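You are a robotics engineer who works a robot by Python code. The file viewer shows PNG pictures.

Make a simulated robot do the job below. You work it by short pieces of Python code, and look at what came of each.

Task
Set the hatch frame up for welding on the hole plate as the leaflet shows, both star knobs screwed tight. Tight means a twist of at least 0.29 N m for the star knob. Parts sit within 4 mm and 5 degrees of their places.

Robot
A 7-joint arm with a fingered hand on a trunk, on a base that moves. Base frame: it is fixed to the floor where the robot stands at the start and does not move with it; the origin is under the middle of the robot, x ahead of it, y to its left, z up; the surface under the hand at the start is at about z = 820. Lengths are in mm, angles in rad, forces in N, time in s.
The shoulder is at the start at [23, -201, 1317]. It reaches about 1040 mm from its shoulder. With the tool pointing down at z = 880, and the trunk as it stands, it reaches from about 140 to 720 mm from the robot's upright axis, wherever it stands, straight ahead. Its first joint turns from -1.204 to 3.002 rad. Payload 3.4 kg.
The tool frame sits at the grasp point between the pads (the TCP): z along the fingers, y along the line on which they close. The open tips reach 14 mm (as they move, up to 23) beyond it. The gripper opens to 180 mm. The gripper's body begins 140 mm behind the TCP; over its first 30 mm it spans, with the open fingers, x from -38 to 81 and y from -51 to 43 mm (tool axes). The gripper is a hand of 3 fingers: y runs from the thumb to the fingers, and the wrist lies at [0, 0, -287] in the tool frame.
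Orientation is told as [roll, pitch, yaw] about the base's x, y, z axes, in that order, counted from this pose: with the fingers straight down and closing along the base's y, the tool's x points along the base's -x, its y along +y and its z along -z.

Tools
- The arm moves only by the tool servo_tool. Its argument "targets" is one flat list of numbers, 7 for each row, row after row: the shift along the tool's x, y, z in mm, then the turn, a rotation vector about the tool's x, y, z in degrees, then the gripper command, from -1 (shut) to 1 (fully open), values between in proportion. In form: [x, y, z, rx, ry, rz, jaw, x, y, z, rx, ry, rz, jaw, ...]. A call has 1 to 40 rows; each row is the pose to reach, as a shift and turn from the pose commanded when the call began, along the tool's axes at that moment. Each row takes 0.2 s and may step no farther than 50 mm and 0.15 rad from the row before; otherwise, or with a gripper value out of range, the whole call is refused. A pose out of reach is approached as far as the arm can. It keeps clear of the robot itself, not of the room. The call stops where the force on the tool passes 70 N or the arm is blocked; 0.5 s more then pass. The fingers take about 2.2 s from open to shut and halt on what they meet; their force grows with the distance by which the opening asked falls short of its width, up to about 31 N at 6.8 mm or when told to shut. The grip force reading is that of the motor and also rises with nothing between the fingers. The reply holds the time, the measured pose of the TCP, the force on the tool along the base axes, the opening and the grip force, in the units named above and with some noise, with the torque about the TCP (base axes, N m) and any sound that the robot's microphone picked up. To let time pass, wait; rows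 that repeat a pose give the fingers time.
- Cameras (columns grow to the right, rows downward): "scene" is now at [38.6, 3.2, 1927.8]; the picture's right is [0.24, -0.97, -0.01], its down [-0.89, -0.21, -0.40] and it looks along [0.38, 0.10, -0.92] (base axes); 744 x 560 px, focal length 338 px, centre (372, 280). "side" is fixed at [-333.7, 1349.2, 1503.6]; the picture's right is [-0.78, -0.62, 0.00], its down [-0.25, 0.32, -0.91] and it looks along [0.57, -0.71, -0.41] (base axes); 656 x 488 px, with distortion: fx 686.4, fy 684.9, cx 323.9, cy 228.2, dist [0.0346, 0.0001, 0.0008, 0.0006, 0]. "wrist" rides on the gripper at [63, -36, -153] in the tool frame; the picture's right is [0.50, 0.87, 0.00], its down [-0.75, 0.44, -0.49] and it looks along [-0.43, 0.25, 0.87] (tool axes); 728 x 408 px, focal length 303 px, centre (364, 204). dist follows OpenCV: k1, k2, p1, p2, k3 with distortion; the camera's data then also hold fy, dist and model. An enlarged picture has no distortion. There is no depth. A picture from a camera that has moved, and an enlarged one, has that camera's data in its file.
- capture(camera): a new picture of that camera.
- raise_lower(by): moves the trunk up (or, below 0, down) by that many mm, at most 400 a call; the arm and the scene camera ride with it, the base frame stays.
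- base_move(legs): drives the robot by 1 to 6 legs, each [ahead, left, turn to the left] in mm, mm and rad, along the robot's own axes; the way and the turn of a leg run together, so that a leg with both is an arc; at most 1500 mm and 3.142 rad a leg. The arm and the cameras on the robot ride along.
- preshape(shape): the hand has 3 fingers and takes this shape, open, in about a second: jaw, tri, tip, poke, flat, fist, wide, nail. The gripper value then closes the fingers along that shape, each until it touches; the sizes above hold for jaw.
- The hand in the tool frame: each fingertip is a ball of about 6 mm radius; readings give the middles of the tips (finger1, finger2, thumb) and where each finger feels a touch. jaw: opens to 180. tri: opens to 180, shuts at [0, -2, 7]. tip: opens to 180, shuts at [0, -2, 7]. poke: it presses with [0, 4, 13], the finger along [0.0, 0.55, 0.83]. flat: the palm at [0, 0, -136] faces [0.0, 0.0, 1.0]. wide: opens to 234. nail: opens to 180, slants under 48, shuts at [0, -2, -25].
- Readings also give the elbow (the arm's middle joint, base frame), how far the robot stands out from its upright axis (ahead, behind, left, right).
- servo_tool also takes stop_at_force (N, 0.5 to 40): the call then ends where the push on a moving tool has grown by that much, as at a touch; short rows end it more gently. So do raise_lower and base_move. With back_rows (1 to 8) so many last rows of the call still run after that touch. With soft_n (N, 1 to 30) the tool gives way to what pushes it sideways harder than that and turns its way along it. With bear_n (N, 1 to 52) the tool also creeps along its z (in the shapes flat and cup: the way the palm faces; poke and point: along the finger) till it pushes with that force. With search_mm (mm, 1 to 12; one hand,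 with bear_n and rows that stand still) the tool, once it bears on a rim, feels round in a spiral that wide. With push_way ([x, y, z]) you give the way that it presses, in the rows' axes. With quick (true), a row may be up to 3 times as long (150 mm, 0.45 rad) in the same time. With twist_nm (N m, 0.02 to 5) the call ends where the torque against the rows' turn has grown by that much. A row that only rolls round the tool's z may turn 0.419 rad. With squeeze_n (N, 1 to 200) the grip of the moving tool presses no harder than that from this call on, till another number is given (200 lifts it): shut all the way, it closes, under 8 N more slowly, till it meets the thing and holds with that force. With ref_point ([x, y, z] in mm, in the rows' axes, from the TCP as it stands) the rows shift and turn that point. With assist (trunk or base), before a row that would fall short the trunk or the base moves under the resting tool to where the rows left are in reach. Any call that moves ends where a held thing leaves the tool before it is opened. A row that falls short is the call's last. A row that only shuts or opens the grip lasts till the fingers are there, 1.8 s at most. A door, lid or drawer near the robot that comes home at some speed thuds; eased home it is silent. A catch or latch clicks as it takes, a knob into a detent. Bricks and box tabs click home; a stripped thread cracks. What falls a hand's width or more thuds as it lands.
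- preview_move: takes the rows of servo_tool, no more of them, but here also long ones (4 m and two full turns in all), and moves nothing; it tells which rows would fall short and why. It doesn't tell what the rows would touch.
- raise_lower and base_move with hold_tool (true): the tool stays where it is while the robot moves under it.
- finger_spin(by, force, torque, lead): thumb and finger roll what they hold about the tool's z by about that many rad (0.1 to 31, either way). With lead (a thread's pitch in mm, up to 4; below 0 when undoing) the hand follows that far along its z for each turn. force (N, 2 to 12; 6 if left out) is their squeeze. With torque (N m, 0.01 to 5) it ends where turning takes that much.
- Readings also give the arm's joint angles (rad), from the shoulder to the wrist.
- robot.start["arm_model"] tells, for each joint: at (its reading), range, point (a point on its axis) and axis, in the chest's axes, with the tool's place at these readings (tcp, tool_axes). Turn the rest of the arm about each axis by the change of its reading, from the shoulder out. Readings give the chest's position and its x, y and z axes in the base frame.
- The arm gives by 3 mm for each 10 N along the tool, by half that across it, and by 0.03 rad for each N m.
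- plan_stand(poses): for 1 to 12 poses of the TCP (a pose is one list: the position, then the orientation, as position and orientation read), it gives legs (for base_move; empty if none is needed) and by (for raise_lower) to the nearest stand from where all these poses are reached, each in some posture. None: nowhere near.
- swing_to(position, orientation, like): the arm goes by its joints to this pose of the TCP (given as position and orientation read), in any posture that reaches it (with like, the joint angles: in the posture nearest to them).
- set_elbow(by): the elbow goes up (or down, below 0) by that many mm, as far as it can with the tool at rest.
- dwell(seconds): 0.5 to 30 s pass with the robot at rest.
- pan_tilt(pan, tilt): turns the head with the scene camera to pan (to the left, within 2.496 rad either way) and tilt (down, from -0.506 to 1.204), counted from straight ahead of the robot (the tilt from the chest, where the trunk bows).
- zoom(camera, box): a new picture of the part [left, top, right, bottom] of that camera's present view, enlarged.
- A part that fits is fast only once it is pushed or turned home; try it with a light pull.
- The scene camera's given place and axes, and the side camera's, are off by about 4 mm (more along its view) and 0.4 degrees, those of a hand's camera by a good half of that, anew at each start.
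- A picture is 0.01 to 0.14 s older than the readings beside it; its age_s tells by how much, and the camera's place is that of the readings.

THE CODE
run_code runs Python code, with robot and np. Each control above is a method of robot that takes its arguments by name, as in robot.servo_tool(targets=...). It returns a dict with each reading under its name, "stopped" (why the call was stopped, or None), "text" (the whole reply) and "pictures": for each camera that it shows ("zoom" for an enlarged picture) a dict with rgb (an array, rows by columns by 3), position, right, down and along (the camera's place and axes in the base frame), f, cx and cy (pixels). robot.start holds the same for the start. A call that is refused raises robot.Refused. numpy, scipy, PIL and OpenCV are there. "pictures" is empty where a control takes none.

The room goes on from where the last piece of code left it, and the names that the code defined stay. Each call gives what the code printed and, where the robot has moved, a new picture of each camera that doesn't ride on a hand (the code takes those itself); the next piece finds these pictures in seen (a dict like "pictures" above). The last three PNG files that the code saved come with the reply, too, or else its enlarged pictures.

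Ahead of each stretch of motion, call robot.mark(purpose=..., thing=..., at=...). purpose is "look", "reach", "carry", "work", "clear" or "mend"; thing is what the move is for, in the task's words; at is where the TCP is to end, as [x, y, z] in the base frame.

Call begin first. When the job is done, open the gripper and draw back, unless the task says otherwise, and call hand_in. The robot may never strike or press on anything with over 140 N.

Request:
begin()

```text
The code runs in /workdir/runs/start0.
t: 0.0
position: [353.5, -334.6, 1163.6]
orientation: [0.003, 0.0, -0.001]
contact_force: [0.1, 0.0, 1.0]
wrist_torque: [0.0, 0.02, 0.02]
opening: 179.9
gripper_force: 0.1
shape: jaw
fingertips: [[82.3, 47.9, 6.4], [-83.8, 47.8, 7.4], [0.2, -96.1, 6.9]]
joint angles: [-0.159, 1.934, 0.337, 2.079, -1.187, 1.529, 2.164]
elbow: [78.6, -556.3, 1457.4]
trunk travel left (down, up): [-423.0, 120.0]
robot x, y, heading: [1.5, -1.7, 0.003]
stands out: [446.0, 256.0, 239.0, 649.0]
chest position: [4.2, -7.7, 1316.7]
chest axes: [[0.9999, 0.0001, -0.0107], [0.0, 1.0, 0.0055], [0.0107, -0.0055, 0.9999]]
head pan, tilt: [0.239, 1.162]
at 0 s; pictures: scene, side
```

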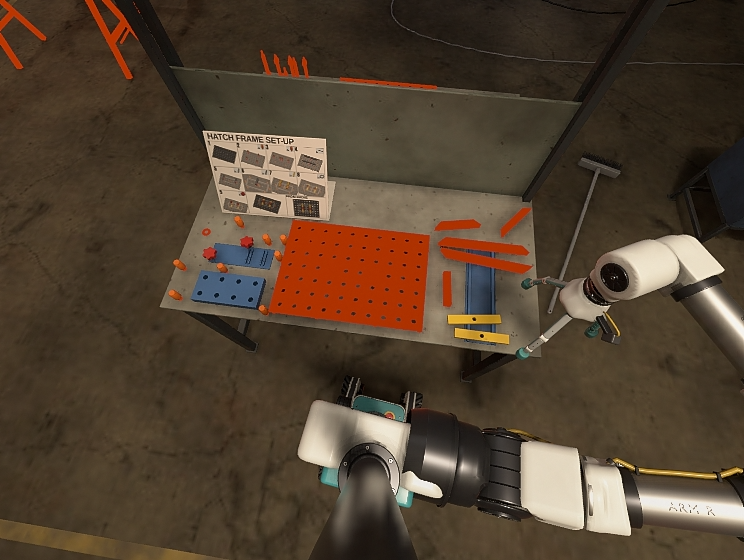

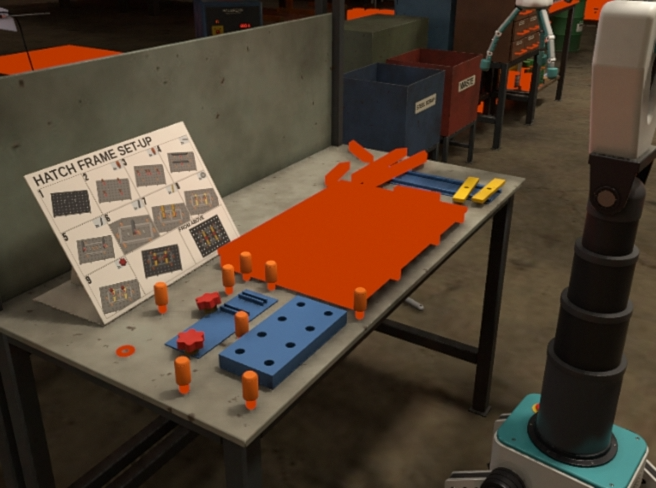

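```python
from PIL import Image
import cv2
def sv(p,name):
    Image.fromarray(p['rgb']).save(name)
z=robot.zoom(camera='scene',box=[195,120,345,230])
p=z['pictures']['zoom']; print(p['rgb'].shape, {k:v for k,v in p.items() if k!='rgb'})
sv(p,'a.png')
z=robot.zoom(camera='side',box=[15,110,255,330]); sv(z['pictures']['zoom'],'b.png')
print(robot.start.keys()); print(robot.start['arm_model'])
```

```text
(560, 744, 3) {'position': array([  38.6,    3.2, 1927.8]), 'right': array([ 0.2361, -0.9717, -0.0058]), 'down': array([-0.8924, -0.2144, -0.397 ]), 'along': array([ 0.3846,  0.0989, -0.9178]), 'f': 1676.9, 'cx': 877.9, 'cy': 800.8, 'age_s': 0.046}
dict_keys(['stopped', 'text', 't', 'position', 'orientation', 'contact_force', 'wrist_torque', 'opening', 'gripper_force', 'shape', 'fingertips', 'joint angles', 'elbow', 'trunk travel left (down, up)', 'robot x, y, heading', 'stands out', 'chest position', 'chest axes', 'head pan, tilt', 'pictures', 'arm_model'])
{'at': [-0.15882, 1.93435, 0.33632, 2.07956, -1.18717, 1.52961, 2.16491], 'range': [[-1.15192, 2.96706], [-0.40143, 2.56563], [-2.56563, 2.56563], [0.03491, 2.51327], [-2.86234, 2.86234], [-2.00713, 2.00713], [-3.00197, 3.00197]], 'point': [[17.9, -118.7, 1.2], [17.9, -193.7, 1.7], [24.4, -301.3, 42.8], [70.8, -548.8, 143.8], [182.0, -509.7, 152.0], [345.3, -320.0, 142.1], [345.9, -320.5, 87.1]], 'axis': [[-0.0001, -1.0, 0.0055], [-0.9877, 0.0009, 0.1566], [0.0556, -0.9327, 0.3564], [-0.1879, 0.3408, 0.9212], [0.8293, 0.5575, -0.0371], [-0.5583, 0.8295, -0.0144], [0.0114, -0.0096, -0.9999]], 'slides': [False, False, False, False, False, False, False], 'tcp': [348.5, -322.8, -145.1], 'tool_axes': [[-0.9999, 0.0017, -0.0114], [0.0018, 1.0, -0.0096], [0.0114, -0.0096, -0.9999]]}
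at 0 s; pictures: a.png, b.png
```

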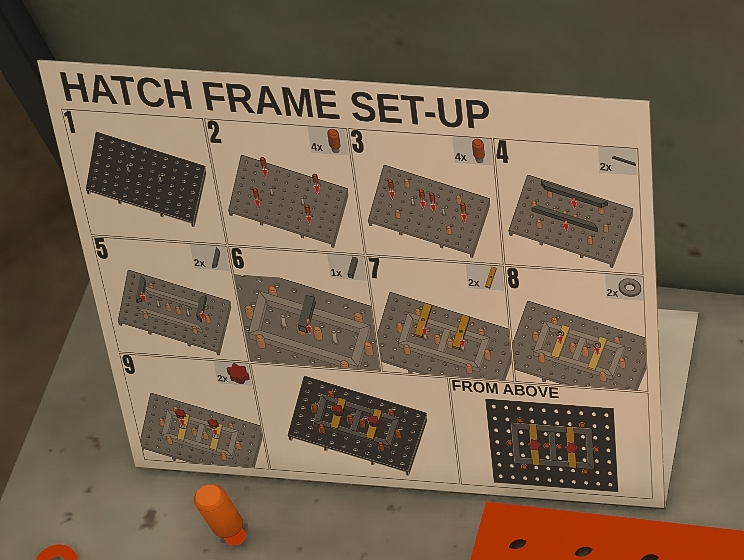

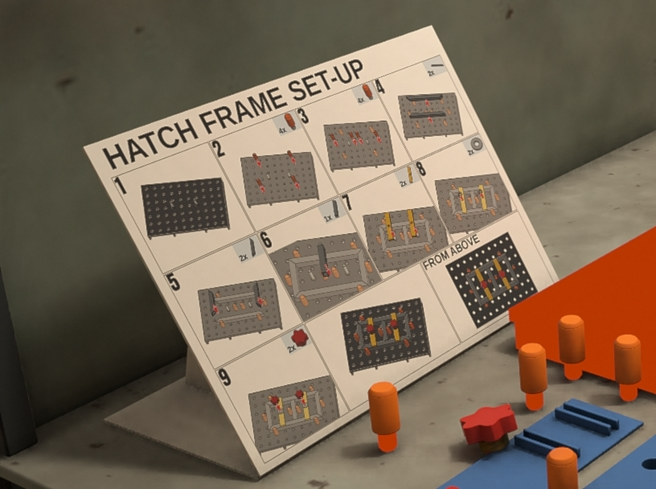

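```python
def zm(cam,box,name=None,scale=1):
    z=robot.zoom(camera=cam,box=[float(b) for b in box])
    p=z['pictures']['zoom']
    if name:
        im=Image.fromarray(p['rgb'])
        if scale!=1: im=im.resize((int(im.width*scale),int(im.height*scale)),Image.LANCZOS)
        im.save(name)
    return p
p=zm('scene',[205,138,269,186],'a.png',1.5)
p=zm('scene',[264,140,328,188],'b.png',1.5)
p=zm('scene',[268,180,332,228],'c.png',1.5)
```

```text
at 0 s; pictures: a.png, b.png, c.png
```

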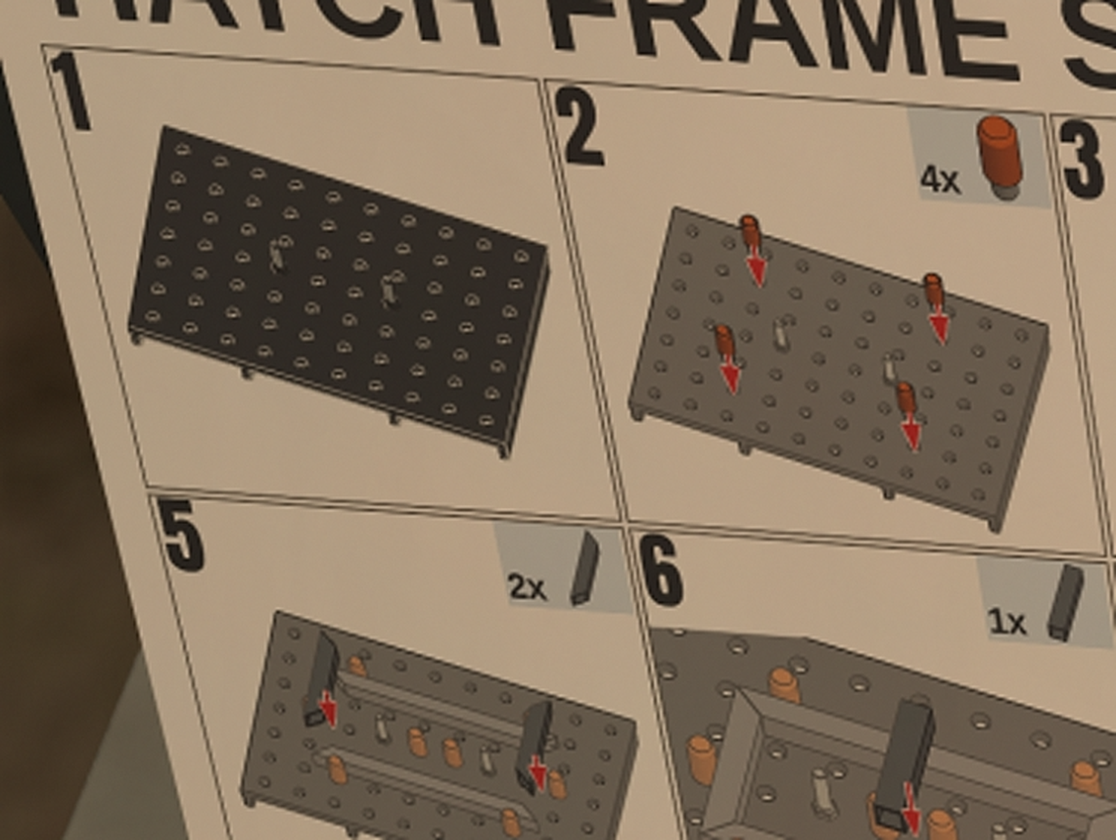

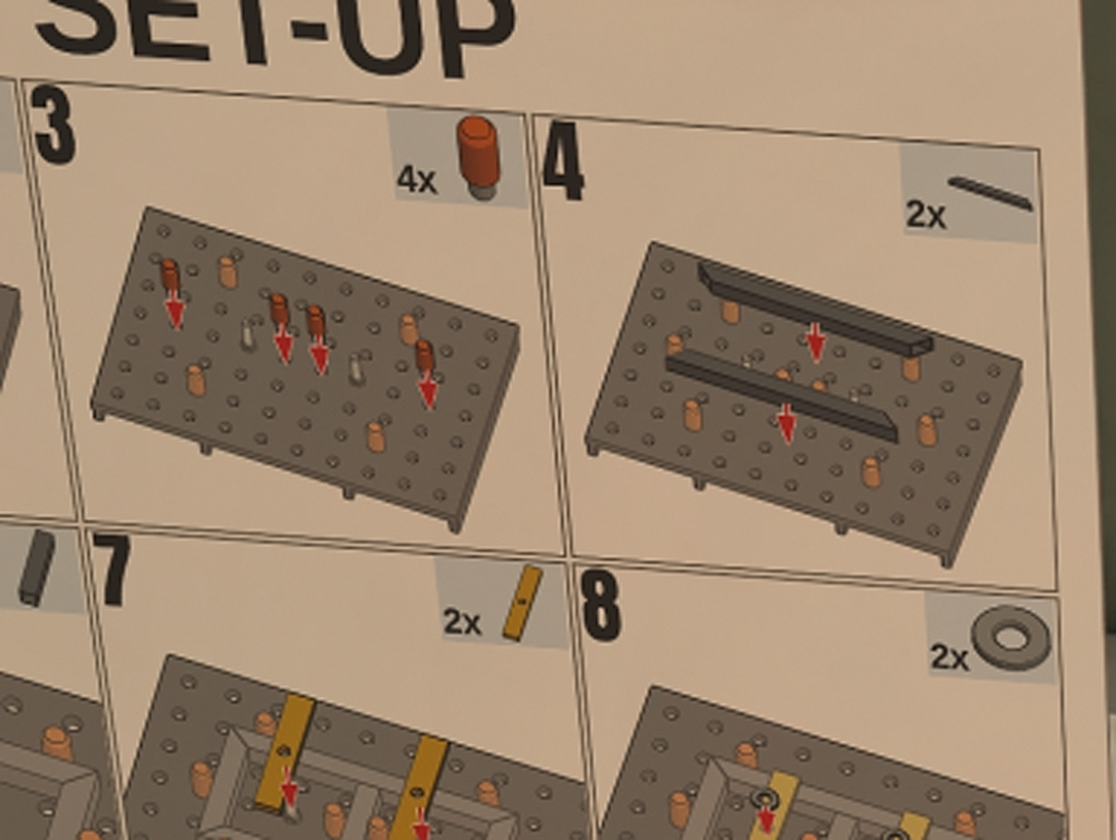

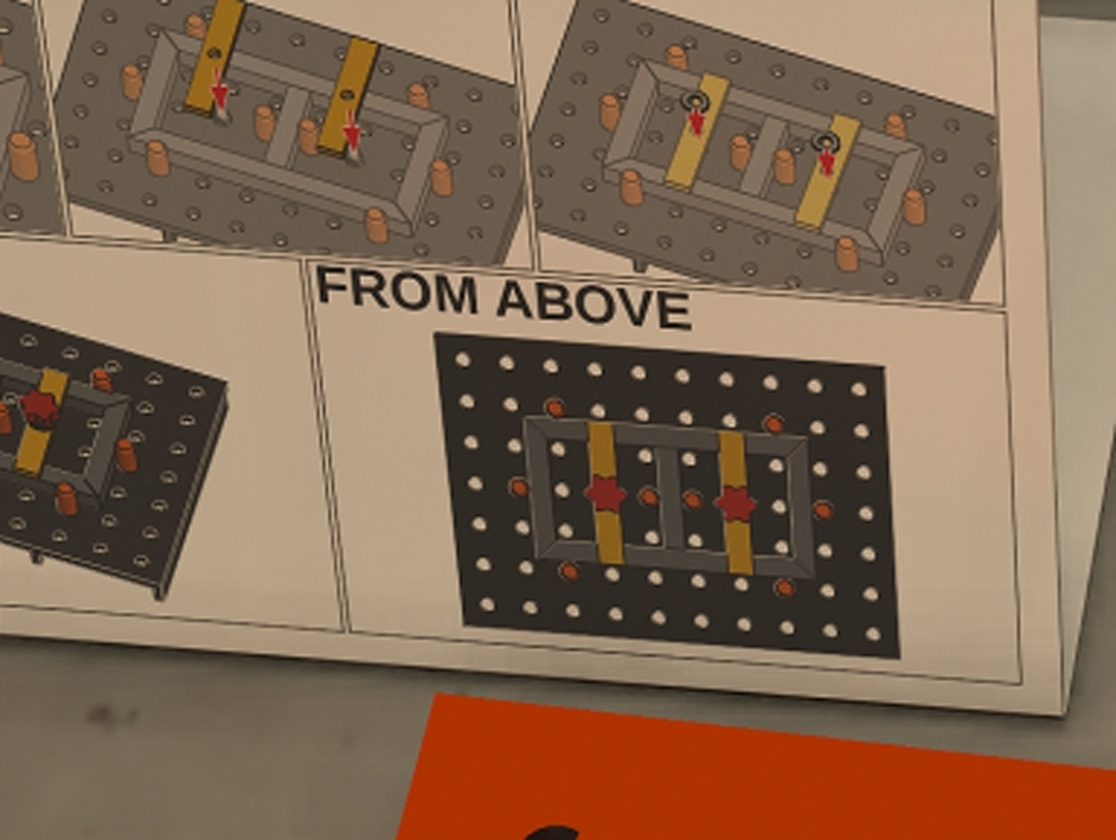

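```python
p=zm('scene',[210,165,280,218],'a.png',1.5)
p=zm('scene',[160,205,300,325],'b.png',1.5)
p=zm('scene',[415,195,555,355],'c.png',1.5)
```

```text
at 0 s; pictures: a.png, b.png, c.png
```

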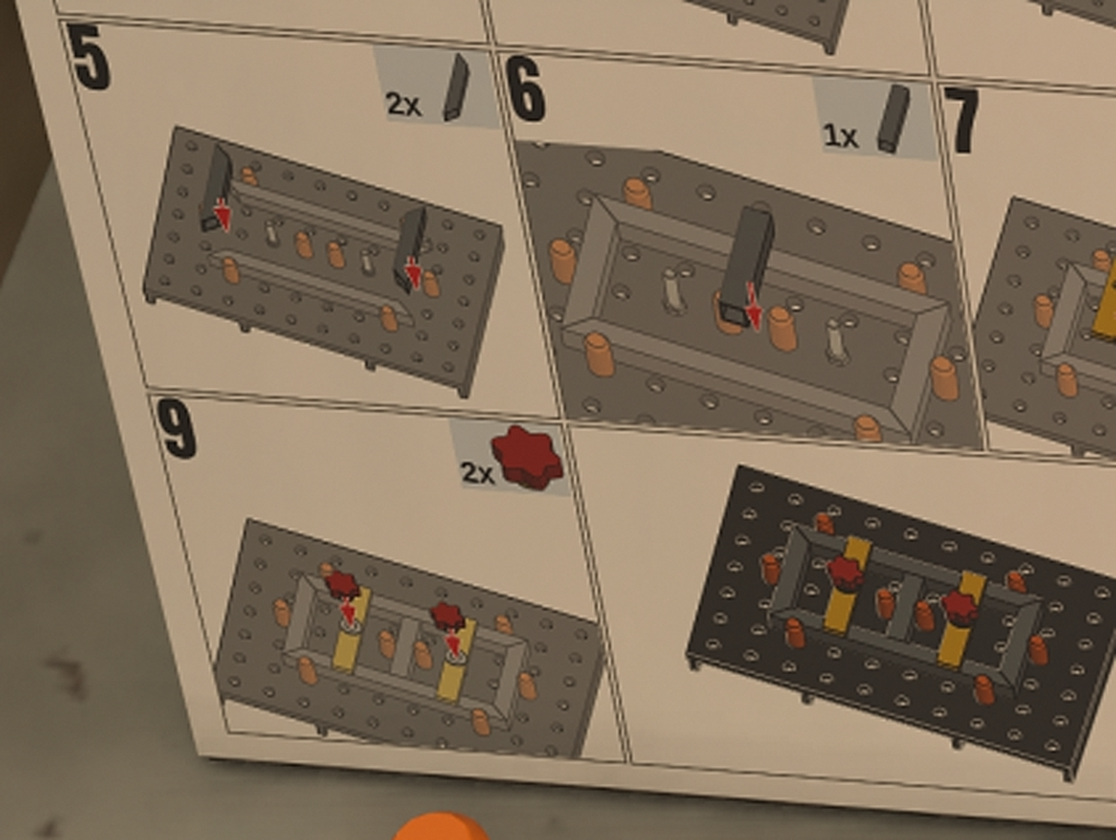

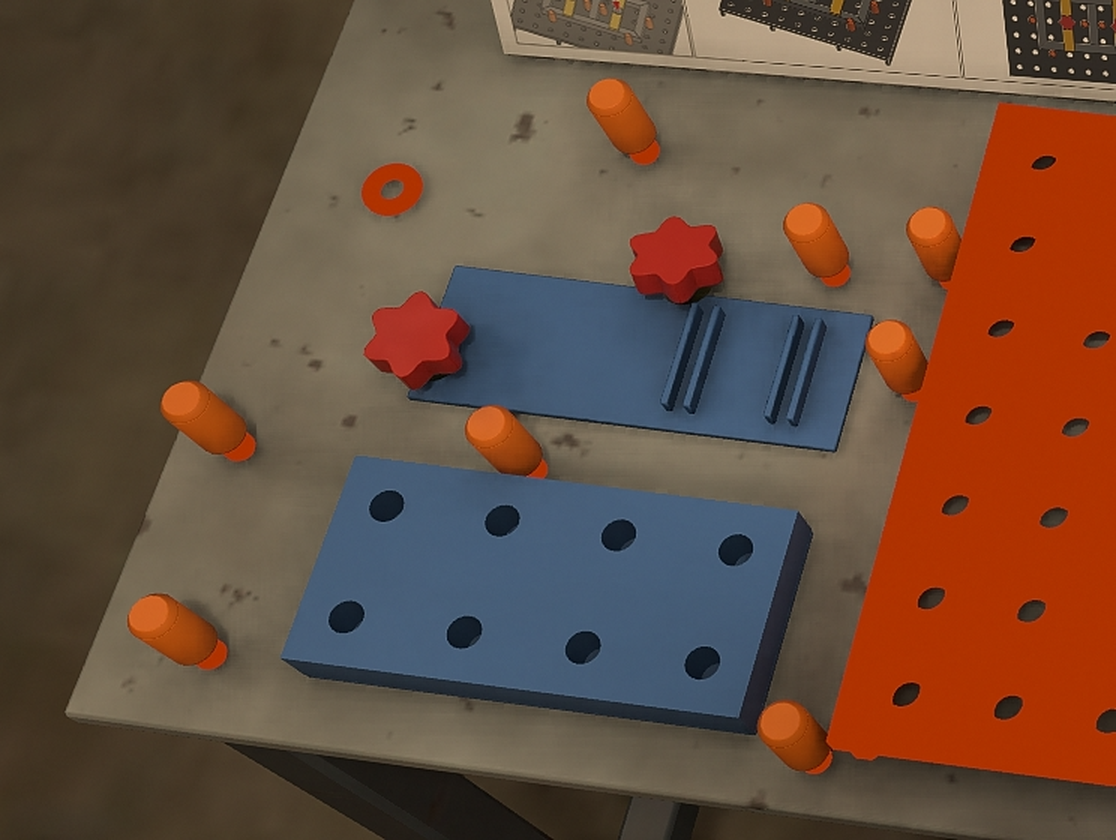

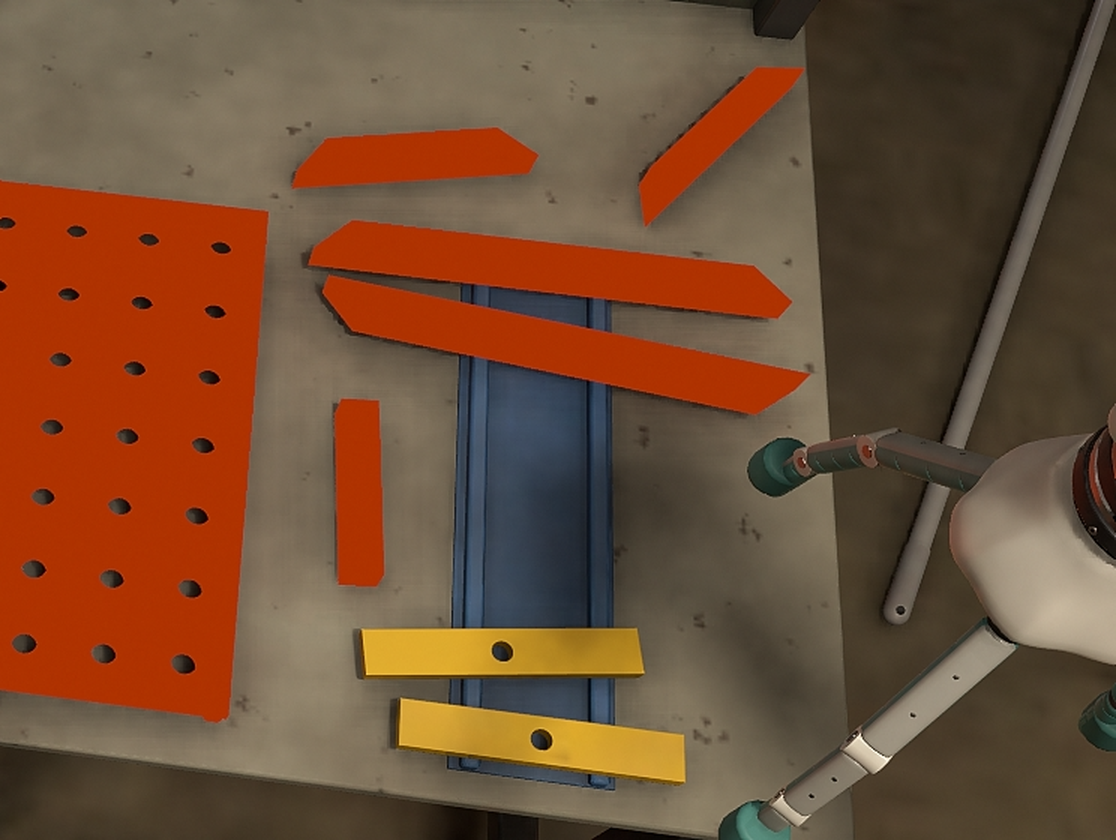

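```python
p=zm('scene',[262,205,437,337],'a.png',1.5)
p=zm('side',[90,240,390,440],'b.png',1.7)
p=zm('side',[290,120,530,300],'c.png',1.7)
```

```text
at 0 s; pictures: a.png, b.png, c.png
```

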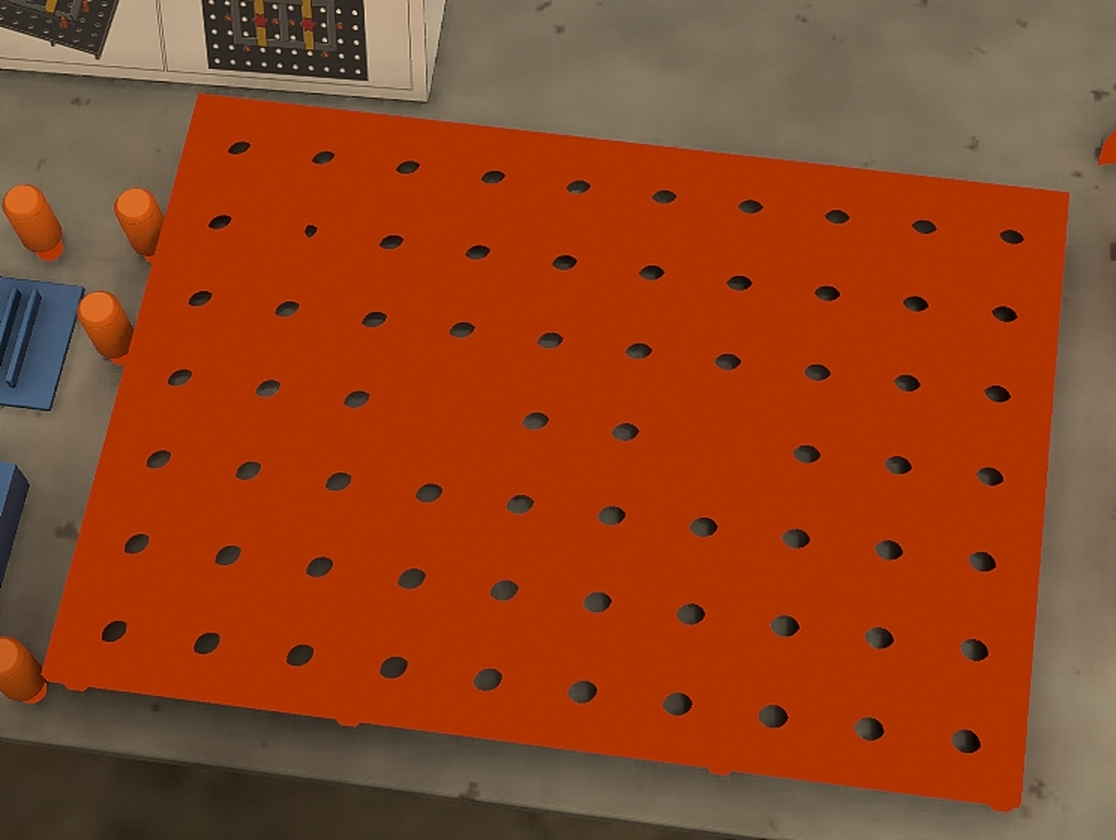

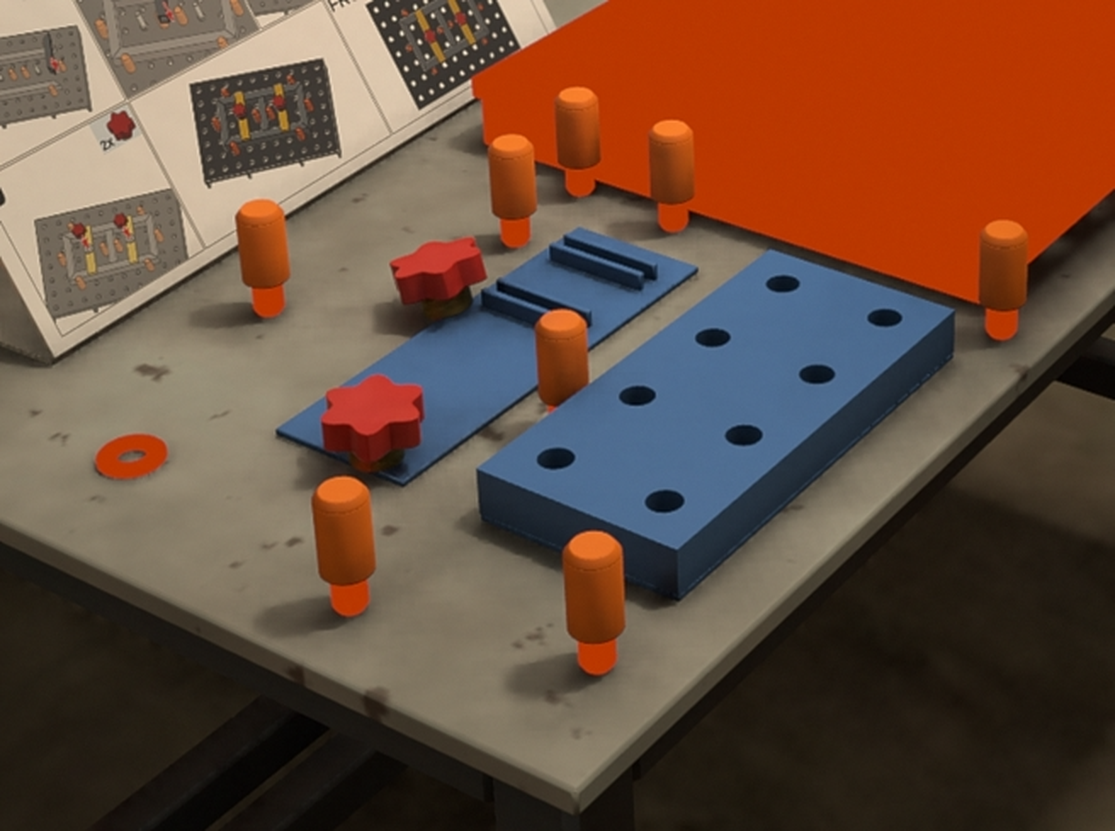

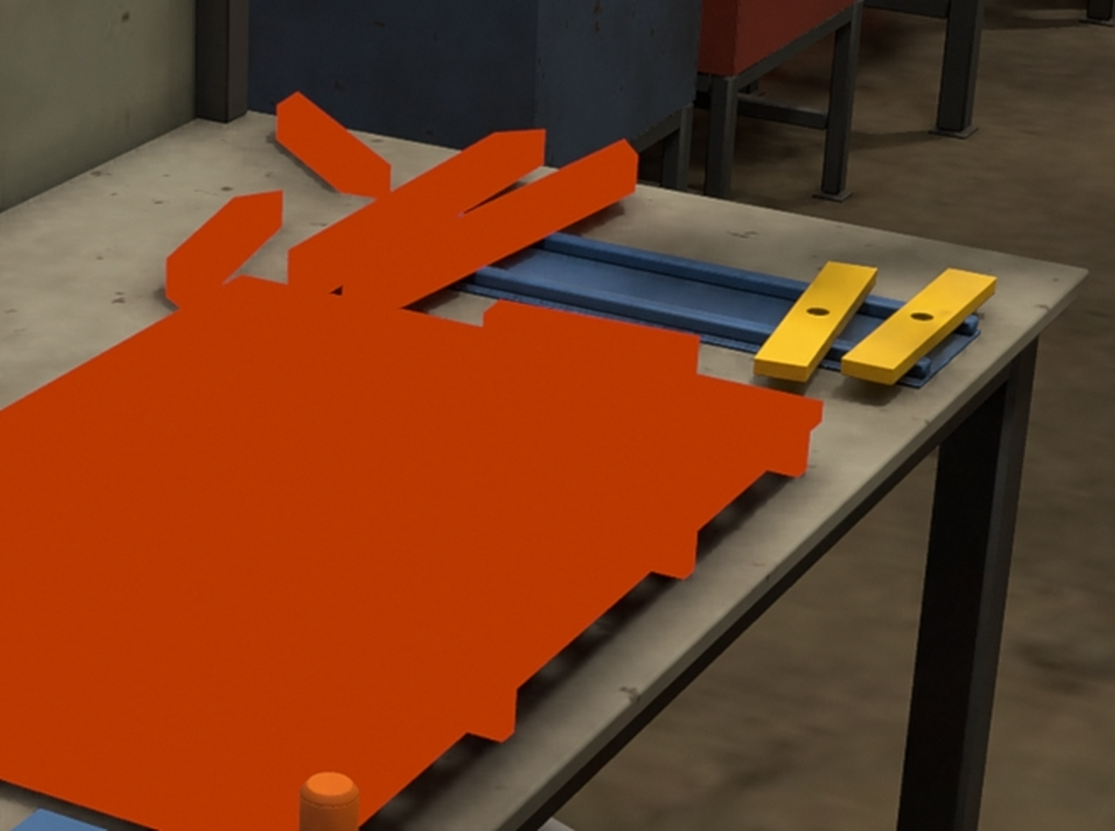

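```python
def stretch(p,name,scale=1.5):
    a=p['rgb'].astype(float)
    a=cv2.GaussianBlur(a,(0,0),2)
    m=(a[...,0]>140)&(a[...,1]<70)&(a[...,2]<30)
    med=np.median(a[m],axis=0); print(med, a[m].std(0))
    b=np.clip((a-med)*20+128,0,255).astype(np.uint8)
    im=Image.fromarray(b); im=im.resize((int(im.width*scale),int(im.height*scale))); im.save(name)
p=zm('scene',[290,222,334,255],'a.png',1.5)
stretch(p,'b.png')
p=zm('scene',[262,205,437,337])
stretch(p,'c.png')
```

```text
[174.750153    50.06123956   0.25214076] [2.00825661 0.72690936 1.44816552]
[174.71592373  50.07649595   0.27134145] [4.48059707 1.4818569  3.04484196]
at 0 s; pictures: a.png, b.png, c.png
```

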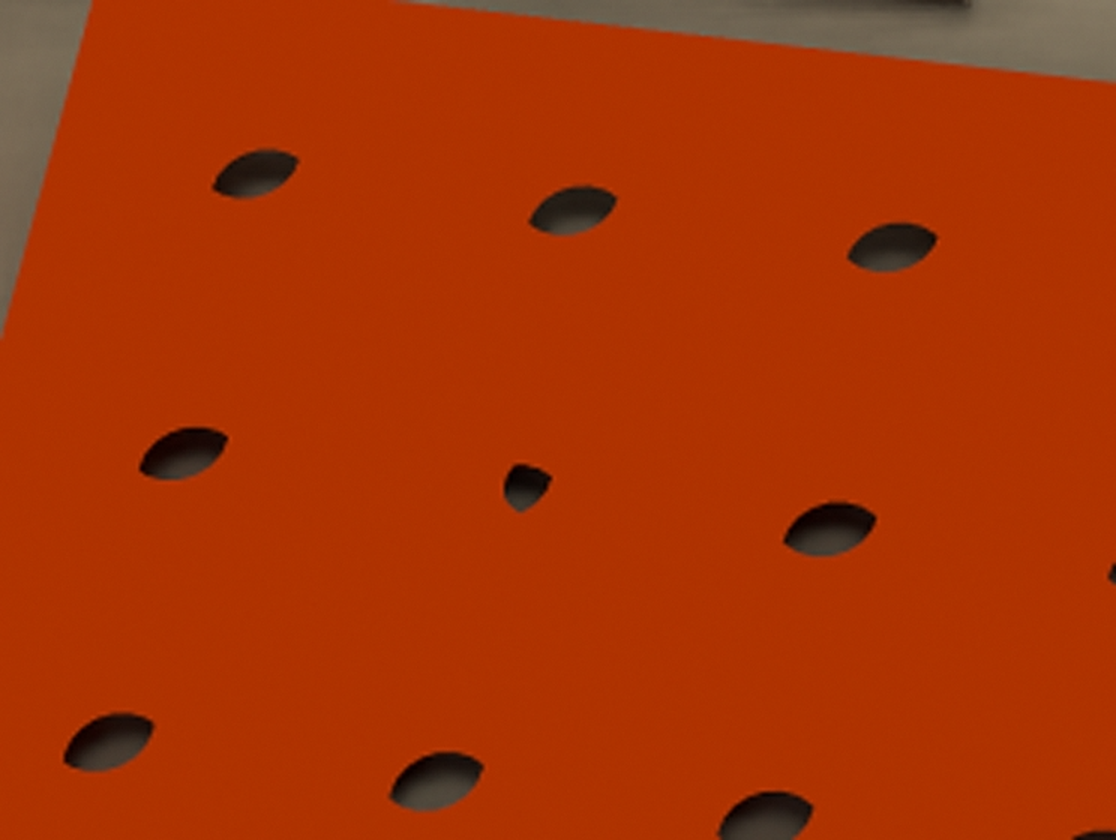

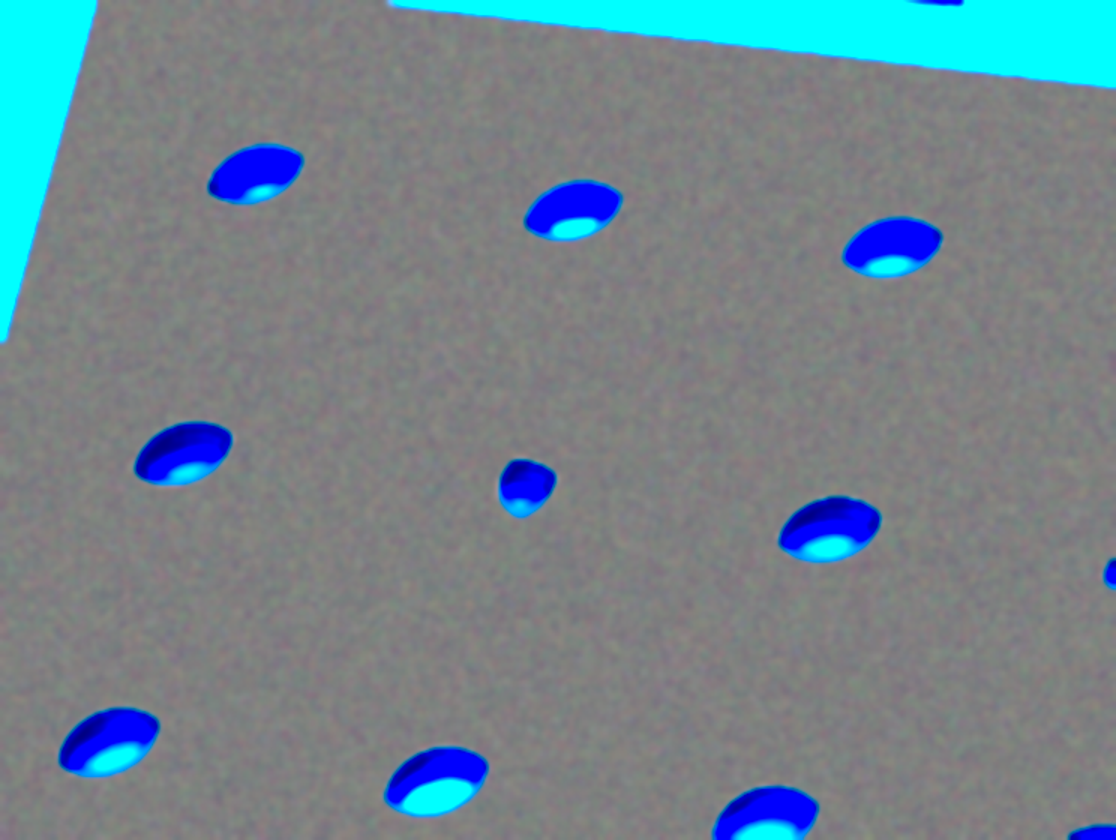

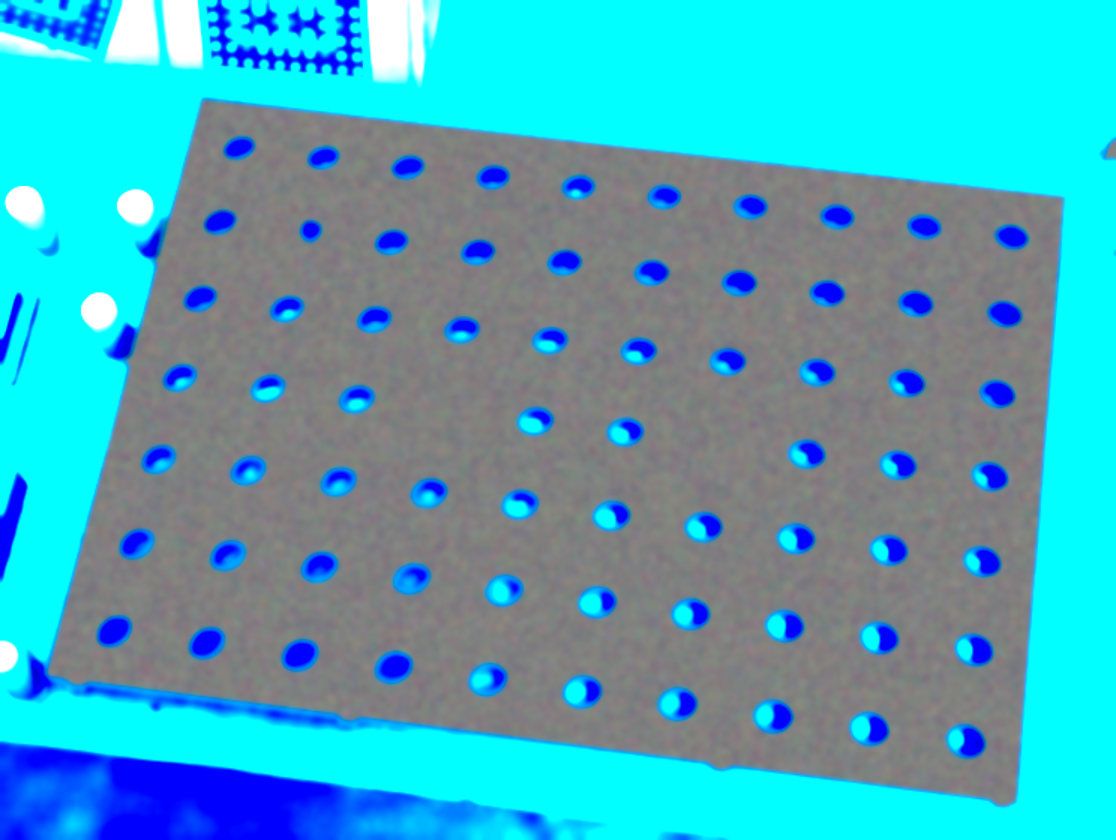

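```python
from scipy.spatial.transform import Rotation as Rot
from scipy.optimize import least_squares
from scipy import ndimage as ndi
np.set_printoptions(precision=2,suppress=True,linewidth=160)
def camR(p):
    M=np.array([p['right'],p['down'],p['along']],float)
    u,s,vt=np.linalg.svd(M); return u@vt
def ray(p,u,v):
    d=np.array([(u-p['cx'])/p['f'],(v-p['cy'])/p.get('fy',p['f']),1.0])
    d=camR(p).T@d; return d/np.linalg.norm(d)
def onz(p,u,v,z):
    d=ray(p,u,v); o=np.array(p['position']); return o+d*(z-o[2])/d[2]
def proj(p,X):
    X=np.atleast_2d(X); c=(X-np.array(p['position']))@camR(p).T
    return np.c_[p['cx']+p['f']*c[:,0]/c[:,2],p['cy']+p.get('fy',p['f'])*c[:,1]/c[:,2]]
def tri(obs):
    A=np.zeros((3,3));b=np.zeros(3)
    for p,u,v in obs:
        d=ray(p,u,v);o=np.array(p['position']);M=np.eye(3)-np.outer(d,d);A+=M;b+=M@o
    X=np.linalg.solve(A,b)
    return X,[round(float(np.linalg.norm(np.cross(X-np.array(p['position']),ray(p,u,v)))),1) for p,u,v in obs]
def orange(p):
    a=p['rgb'].astype(float)
    return a
w=robot.capture(camera='wrist'); pw=w['pictures']['wrist']; print({k:v for k,v in pw.items() if k!='rgb'}); print(w['text'])
Image.fromarray(pw['rgb']).resize((1456,816),Image.LANCZOS).save('a.png')
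PL=zm('scene',[262,205,437,337])
a=PL['rgb'].astype(float)
dist=np.linalg.norm(a-np.array([175,50,0]),axis=2)
m=dist<45
lab,n=ndi.label(m); big=lab==np.argmax(np.bincount(lab.ravel())[1:])+1
holes=ndi.binary_fill_holes(big)&~big
lab,n=ndi.label(holes)
H=[]
for i in range(1,n+1):
    mm=lab==i
    if mm.sum()>15:
        y,x=np.nonzero(mm);H.append((x.mean(),y.mean(),mm.sum()))
H=np.array(H);print(len(H))
P=np.array([onz(PL,u,v,850) for u,v,_ in H]);print(np.c_[P,H[:,2]])
```

```text
{'position': array([ 290.8, -372.7, 1317.3]), 'right': array([-0.5 ,  0.87,  0.  ]), 'down': array([0.76, 0.43, 0.49]), 'along': array([ 0.43,  0.25, -0.87]), 'f': 303.2, 'cx': 364.0, 'cy': 204.0, 'age_s': 0.047}
taken
68
[[631.5  432.64 850.    96.  ]
 [636.66 382.57 850.    96.  ]
 [641.77 332.45 850.   106.  ]
 [646.91 282.32 850.   109.  ]
 [652.07 232.48 850.   116.  ]
 [657.2  182.43 850.   112.  ]
 [662.39 132.32 850.   122.  ]
 [667.63  82.27 850.   115.  ]
 [581.42 427.41 850.   110.  ]
 [672.67  32.2  850.   119.  ]
 [588.05 374.68 850.    53.  ]
 [677.92 -17.76 850.   119.  ]
 [591.8  327.29 850.   116.  ]
 [596.93 277.2  850.   123.  ]
 [602.05 227.21 850.   129.  ]
 [607.15 177.22 850.   132.  ]
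 [612.31 127.13 850.   133.  ]
 [617.4   77.18 850.   133.  ]
 [531.42 422.14 850.   117.  ]
 [622.68  27.14 850.   136.  ]
 [536.54 372.19 850.   131.  ]
 [627.84 -23.02 850.   136.  ]
 [541.69 322.18 850.   134.  ]
 [546.85 272.08 850.   135.  ]
 [551.9  222.17 850.   147.  ]
 [557.07 172.05 850.   148.  ]
 [562.21 122.04 850.   152.  ]
 [567.42  72.09 850.   154.  ]
 [481.42 416.92 850.   137.  ]
 [572.67  21.98 850.   154.  ]
 [486.45 366.93 850.   150.  ]
 [577.91 -28.11 850.   152.  ]
 [491.68 316.98 850.   154.  ]
 [501.91 216.94 850.   167.  ]
 [507.11 166.95 850.   173.  ]
 [517.4   66.86 850.   174.  ]
 [431.4  411.74 850.   151.  ]
 [522.74  16.84 850.   174.  ]
 [436.46 361.86 850.   165.  ]
 [527.73 -33.14 850.   174.  ]
 [441.61 311.87 850.   171.  ]
 [446.77 261.8  850.   179.  ]
 [451.89 211.7  850.   188.  ]
 [457.1  161.81 850.   196.  ]
 [462.3  111.63 850.   193.  ]
 [467.41  61.71 850.   198.  ]
 [381.36 406.62 850.   169.  ]
 [472.61  11.55 850.   200.  ]
 [386.37 356.62 850.   179.  ]
 [477.78 -38.3  850.   195.  ]
 [391.55 306.69 850.   192.  ]
 [396.76 256.57 850.   202.  ]
 [401.85 206.57 850.   207.  ]
 [407.08 156.66 850.   216.  ]
 [412.24 106.57 850.   217.  ]
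 [417.38  56.52 850.   225.  ]
 [331.22 401.45 850.   183.  ]
 [422.49   6.58 850.   224.  ]
 [336.37 351.48 850.   197.  ]
 [427.73 -43.49 850.   222.  ]
 [341.54 301.53 850.   205.  ]
 [346.69 251.46 850.   222.  ]
 [351.83 201.35 850.   229.  ]
 [356.92 151.47 850.   239.  ]
 [362.16 101.38 850.   241.  ]
 [367.29  51.44 850.   247.  ]
 [372.46   1.34 850.   250.  ]
 [377.82 -48.67 850.   248.  ]]
at 0 s; pictures: a.png
```

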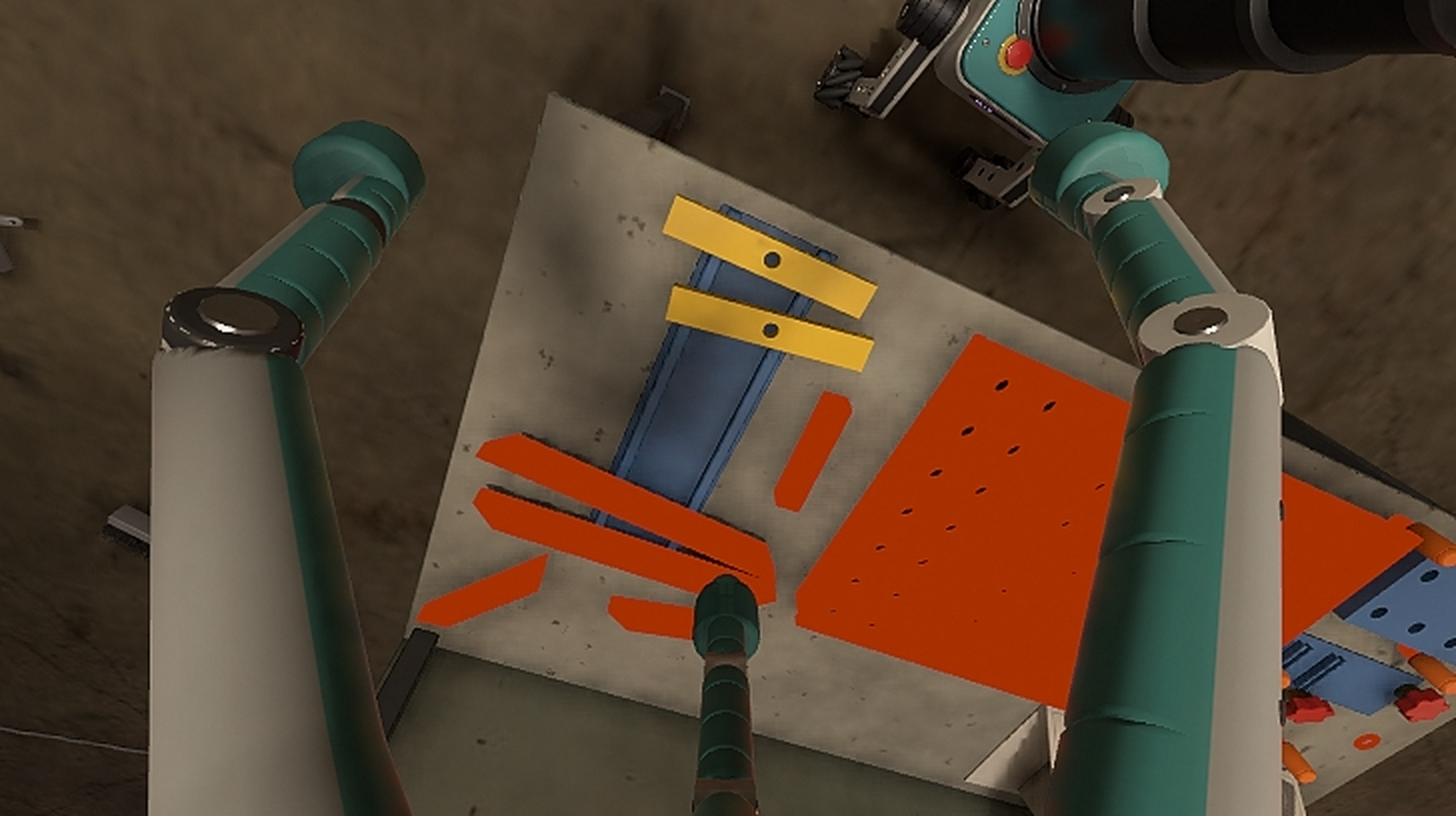

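```python
p=zm('side',[460,0,590,97],'a.png',1.7)
p=zm('scene',[505,255,645,365],'b.png',1.5)
p=zm('wrist',[300,260,430,408],'c.png',1.5)
```

```text
at 0 s; pictures: a.png, b.png, c.png
```

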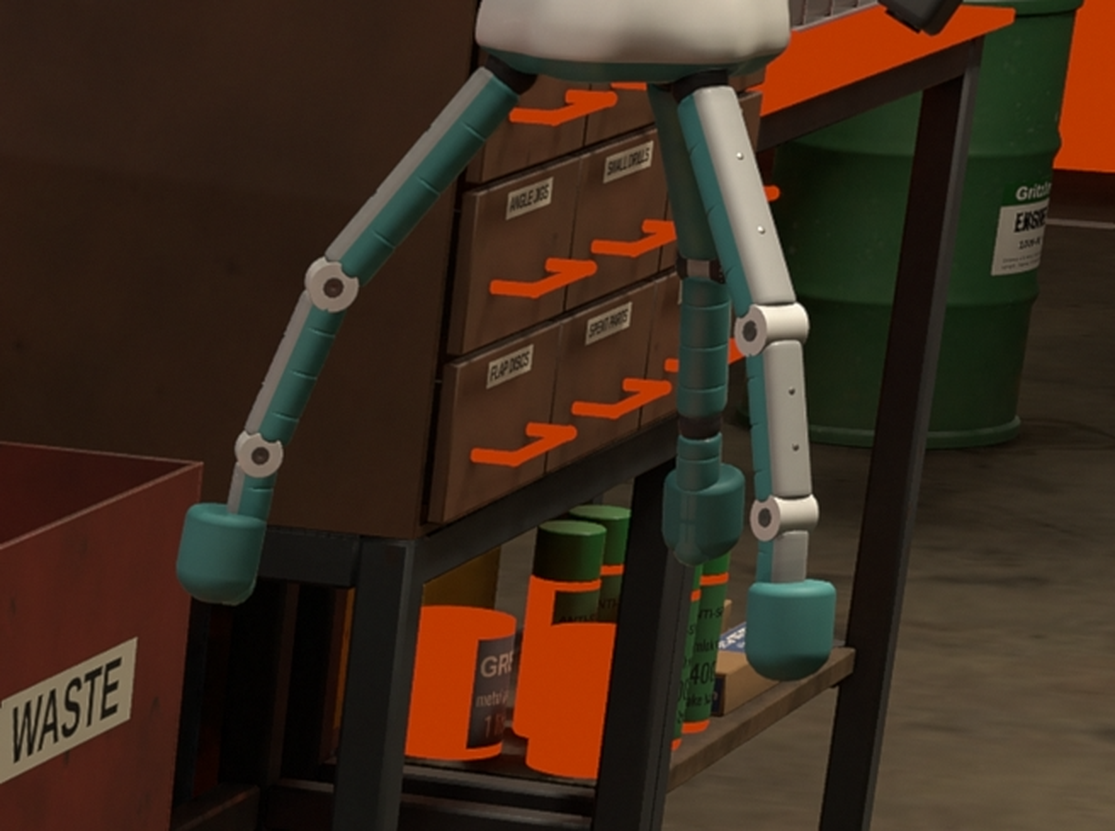

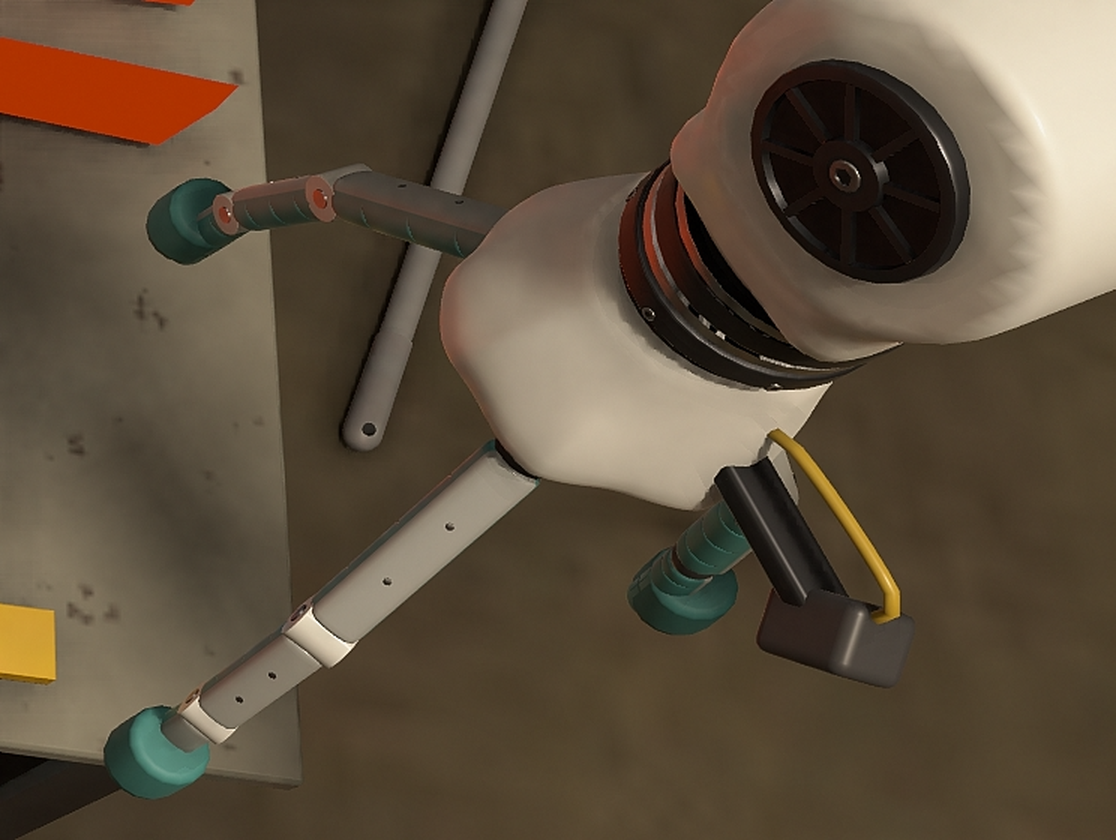

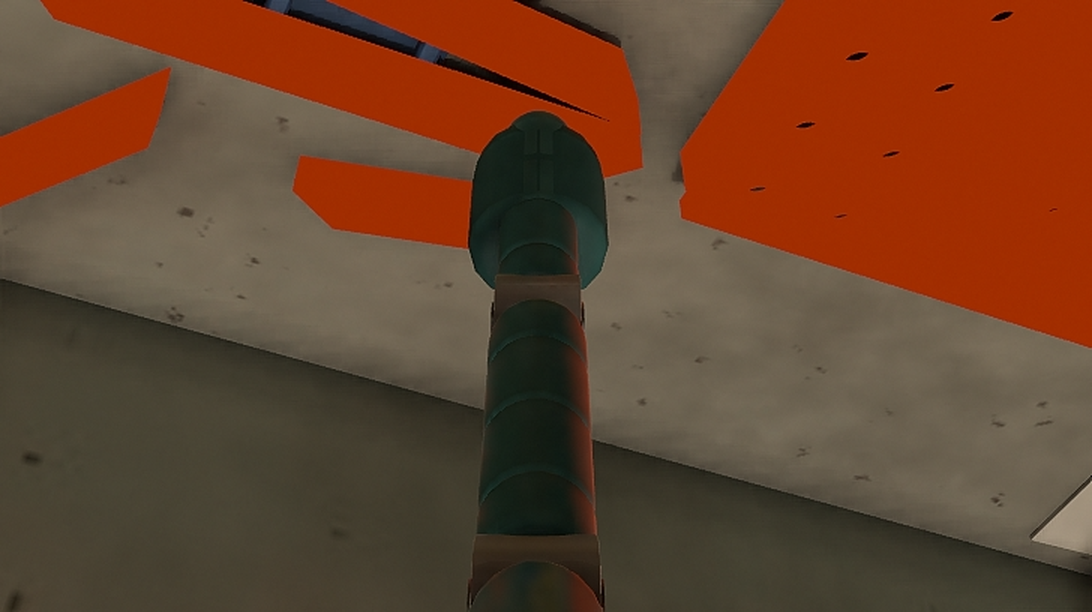

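```python
Z0={}
Z0['sc_left']=zm('scene',[160,205,290,320])
Z0['sc_left1']=zm('scene',[160,240,284,333])
Z0['sc_left2']=zm('scene',[185,200,309,293])
Z0['sc_plate']=PL
Z0['sc_bars']=zm('scene',[425,195,549,288])
Z0['sc_straps']=zm('scene',[425,265,549,358])
Z0['sd_l1']=zm('side',[150,320,280,450])
Z0['sd_l2']=zm('side',[105,260,255,372])
Z0['sd_l3']=zm('side',[205,235,385,369])
Z0['sd_r1']=zm('side',[315,130,445,227])
Z0['sd_r2']=zm('side',[410,155,540,252])
Z0['wr_1']=zm('wrist',[200,190,420,330])
Z0['wr_2']=zm('wrist',[260,35,500,265])
for k,p in Z0.items(): print(k,p['rgb'].shape,p['f'],p['cx'],p['cy'],p['position'],np.round(p['along'],4).tolist())
for i in range(4):
    q=robot.capture(camera='wrist')['pictures']['wrist']; print(q['position'].tolist(),q['along'].tolist(),q['right'].tolist())
sv(Z0['sd_l1'],'a.png');sv(Z0['sd_l3'],'b.png');sv(Z0['sc_left1'],'c.png')
```

```text
sc_left (560, 744, 3) 1646.3 1087.8 365.2 [  38.6    3.2 1927.8] [0.3846, 0.0989, -0.9178]
sc_left1 (560, 744, 3) 2028.5 1272.0 241.0 [  38.6    3.2 1927.8] [0.3846, 0.0989, -0.9178]
sc_left2 (560, 744, 3) 2028.5 1122.0 481.0 [  38.6    3.2 1927.8] [0.3846, 0.0989, -0.9178]
sc_plate (560, 744, 3) 1434.3 467.5 318.2 [  38.6    3.2 1927.8] [0.3846, 0.0989, -0.9178]
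sc_bars (560, 744, 3) 2028.5 -318.0 511.0 [  38.6    3.2 1927.8] [0.3846, 0.0989, -0.9178]
sc_straps (560, 744, 3) 2028.5 -318.0 91.0 [  38.6    3.2 1927.8] [0.3846, 0.0989, -0.9178]
sd_l1 (489, 656, 3) 2589.4 737.5 -346.0 [-333.7 1349.2 1503.6] [0.5684, -0.7139, -0.409]
sd_l2 (489, 656, 3) 2994.3 953.9 -138.5 [-333.7 1349.2 1503.6] [0.5684, -0.7139, -0.409]
sd_l3 (489, 656, 3) 2501.9 433.1 -24.7 [-333.7 1349.2 1503.6] [0.5684, -0.7139, -0.409]
sd_r1 (489, 656, 3) 3452.4 46.1 494.7 [-333.7 1349.2 1503.6] [0.5684, -0.7139, -0.409]
sd_r2 (489, 656, 3) 3452.4 -429.6 368.7 [-333.7 1349.2 1503.6] [0.5684, -0.7139, -0.409]
wr_1 (408, 728, 3) 883.7 521.4 40.8 [ 290.8 -372.7 1317.3] [0.4251, 0.247, -0.8707]
wr_2 (408, 728, 3) 537.9 335.6 299.8 [ 290.8 -372.7 1317.3] [0.4251, 0.247, -0.8707]
[290.8, -372.7, 1317.3] [0.4251, 0.247, -0.8707] [-0.4985, 0.8669, 0.0023]
[290.8, -372.7, 1317.3] [0.4251, 0.247, -0.8707] [-0.4985, 0.8669, 0.0023]
[290.8, -372.7, 1317.3] [0.4251, 0.247, -0.8707] [-0.4985, 0.8669, 0.0023]
[290.8, -372.7, 1317.3] [0.4251, 0.247, -0.8707] [-0.4985, 0.8669, 0.0023]
at 0 s; pictures: a.png, b.png, c.png
```

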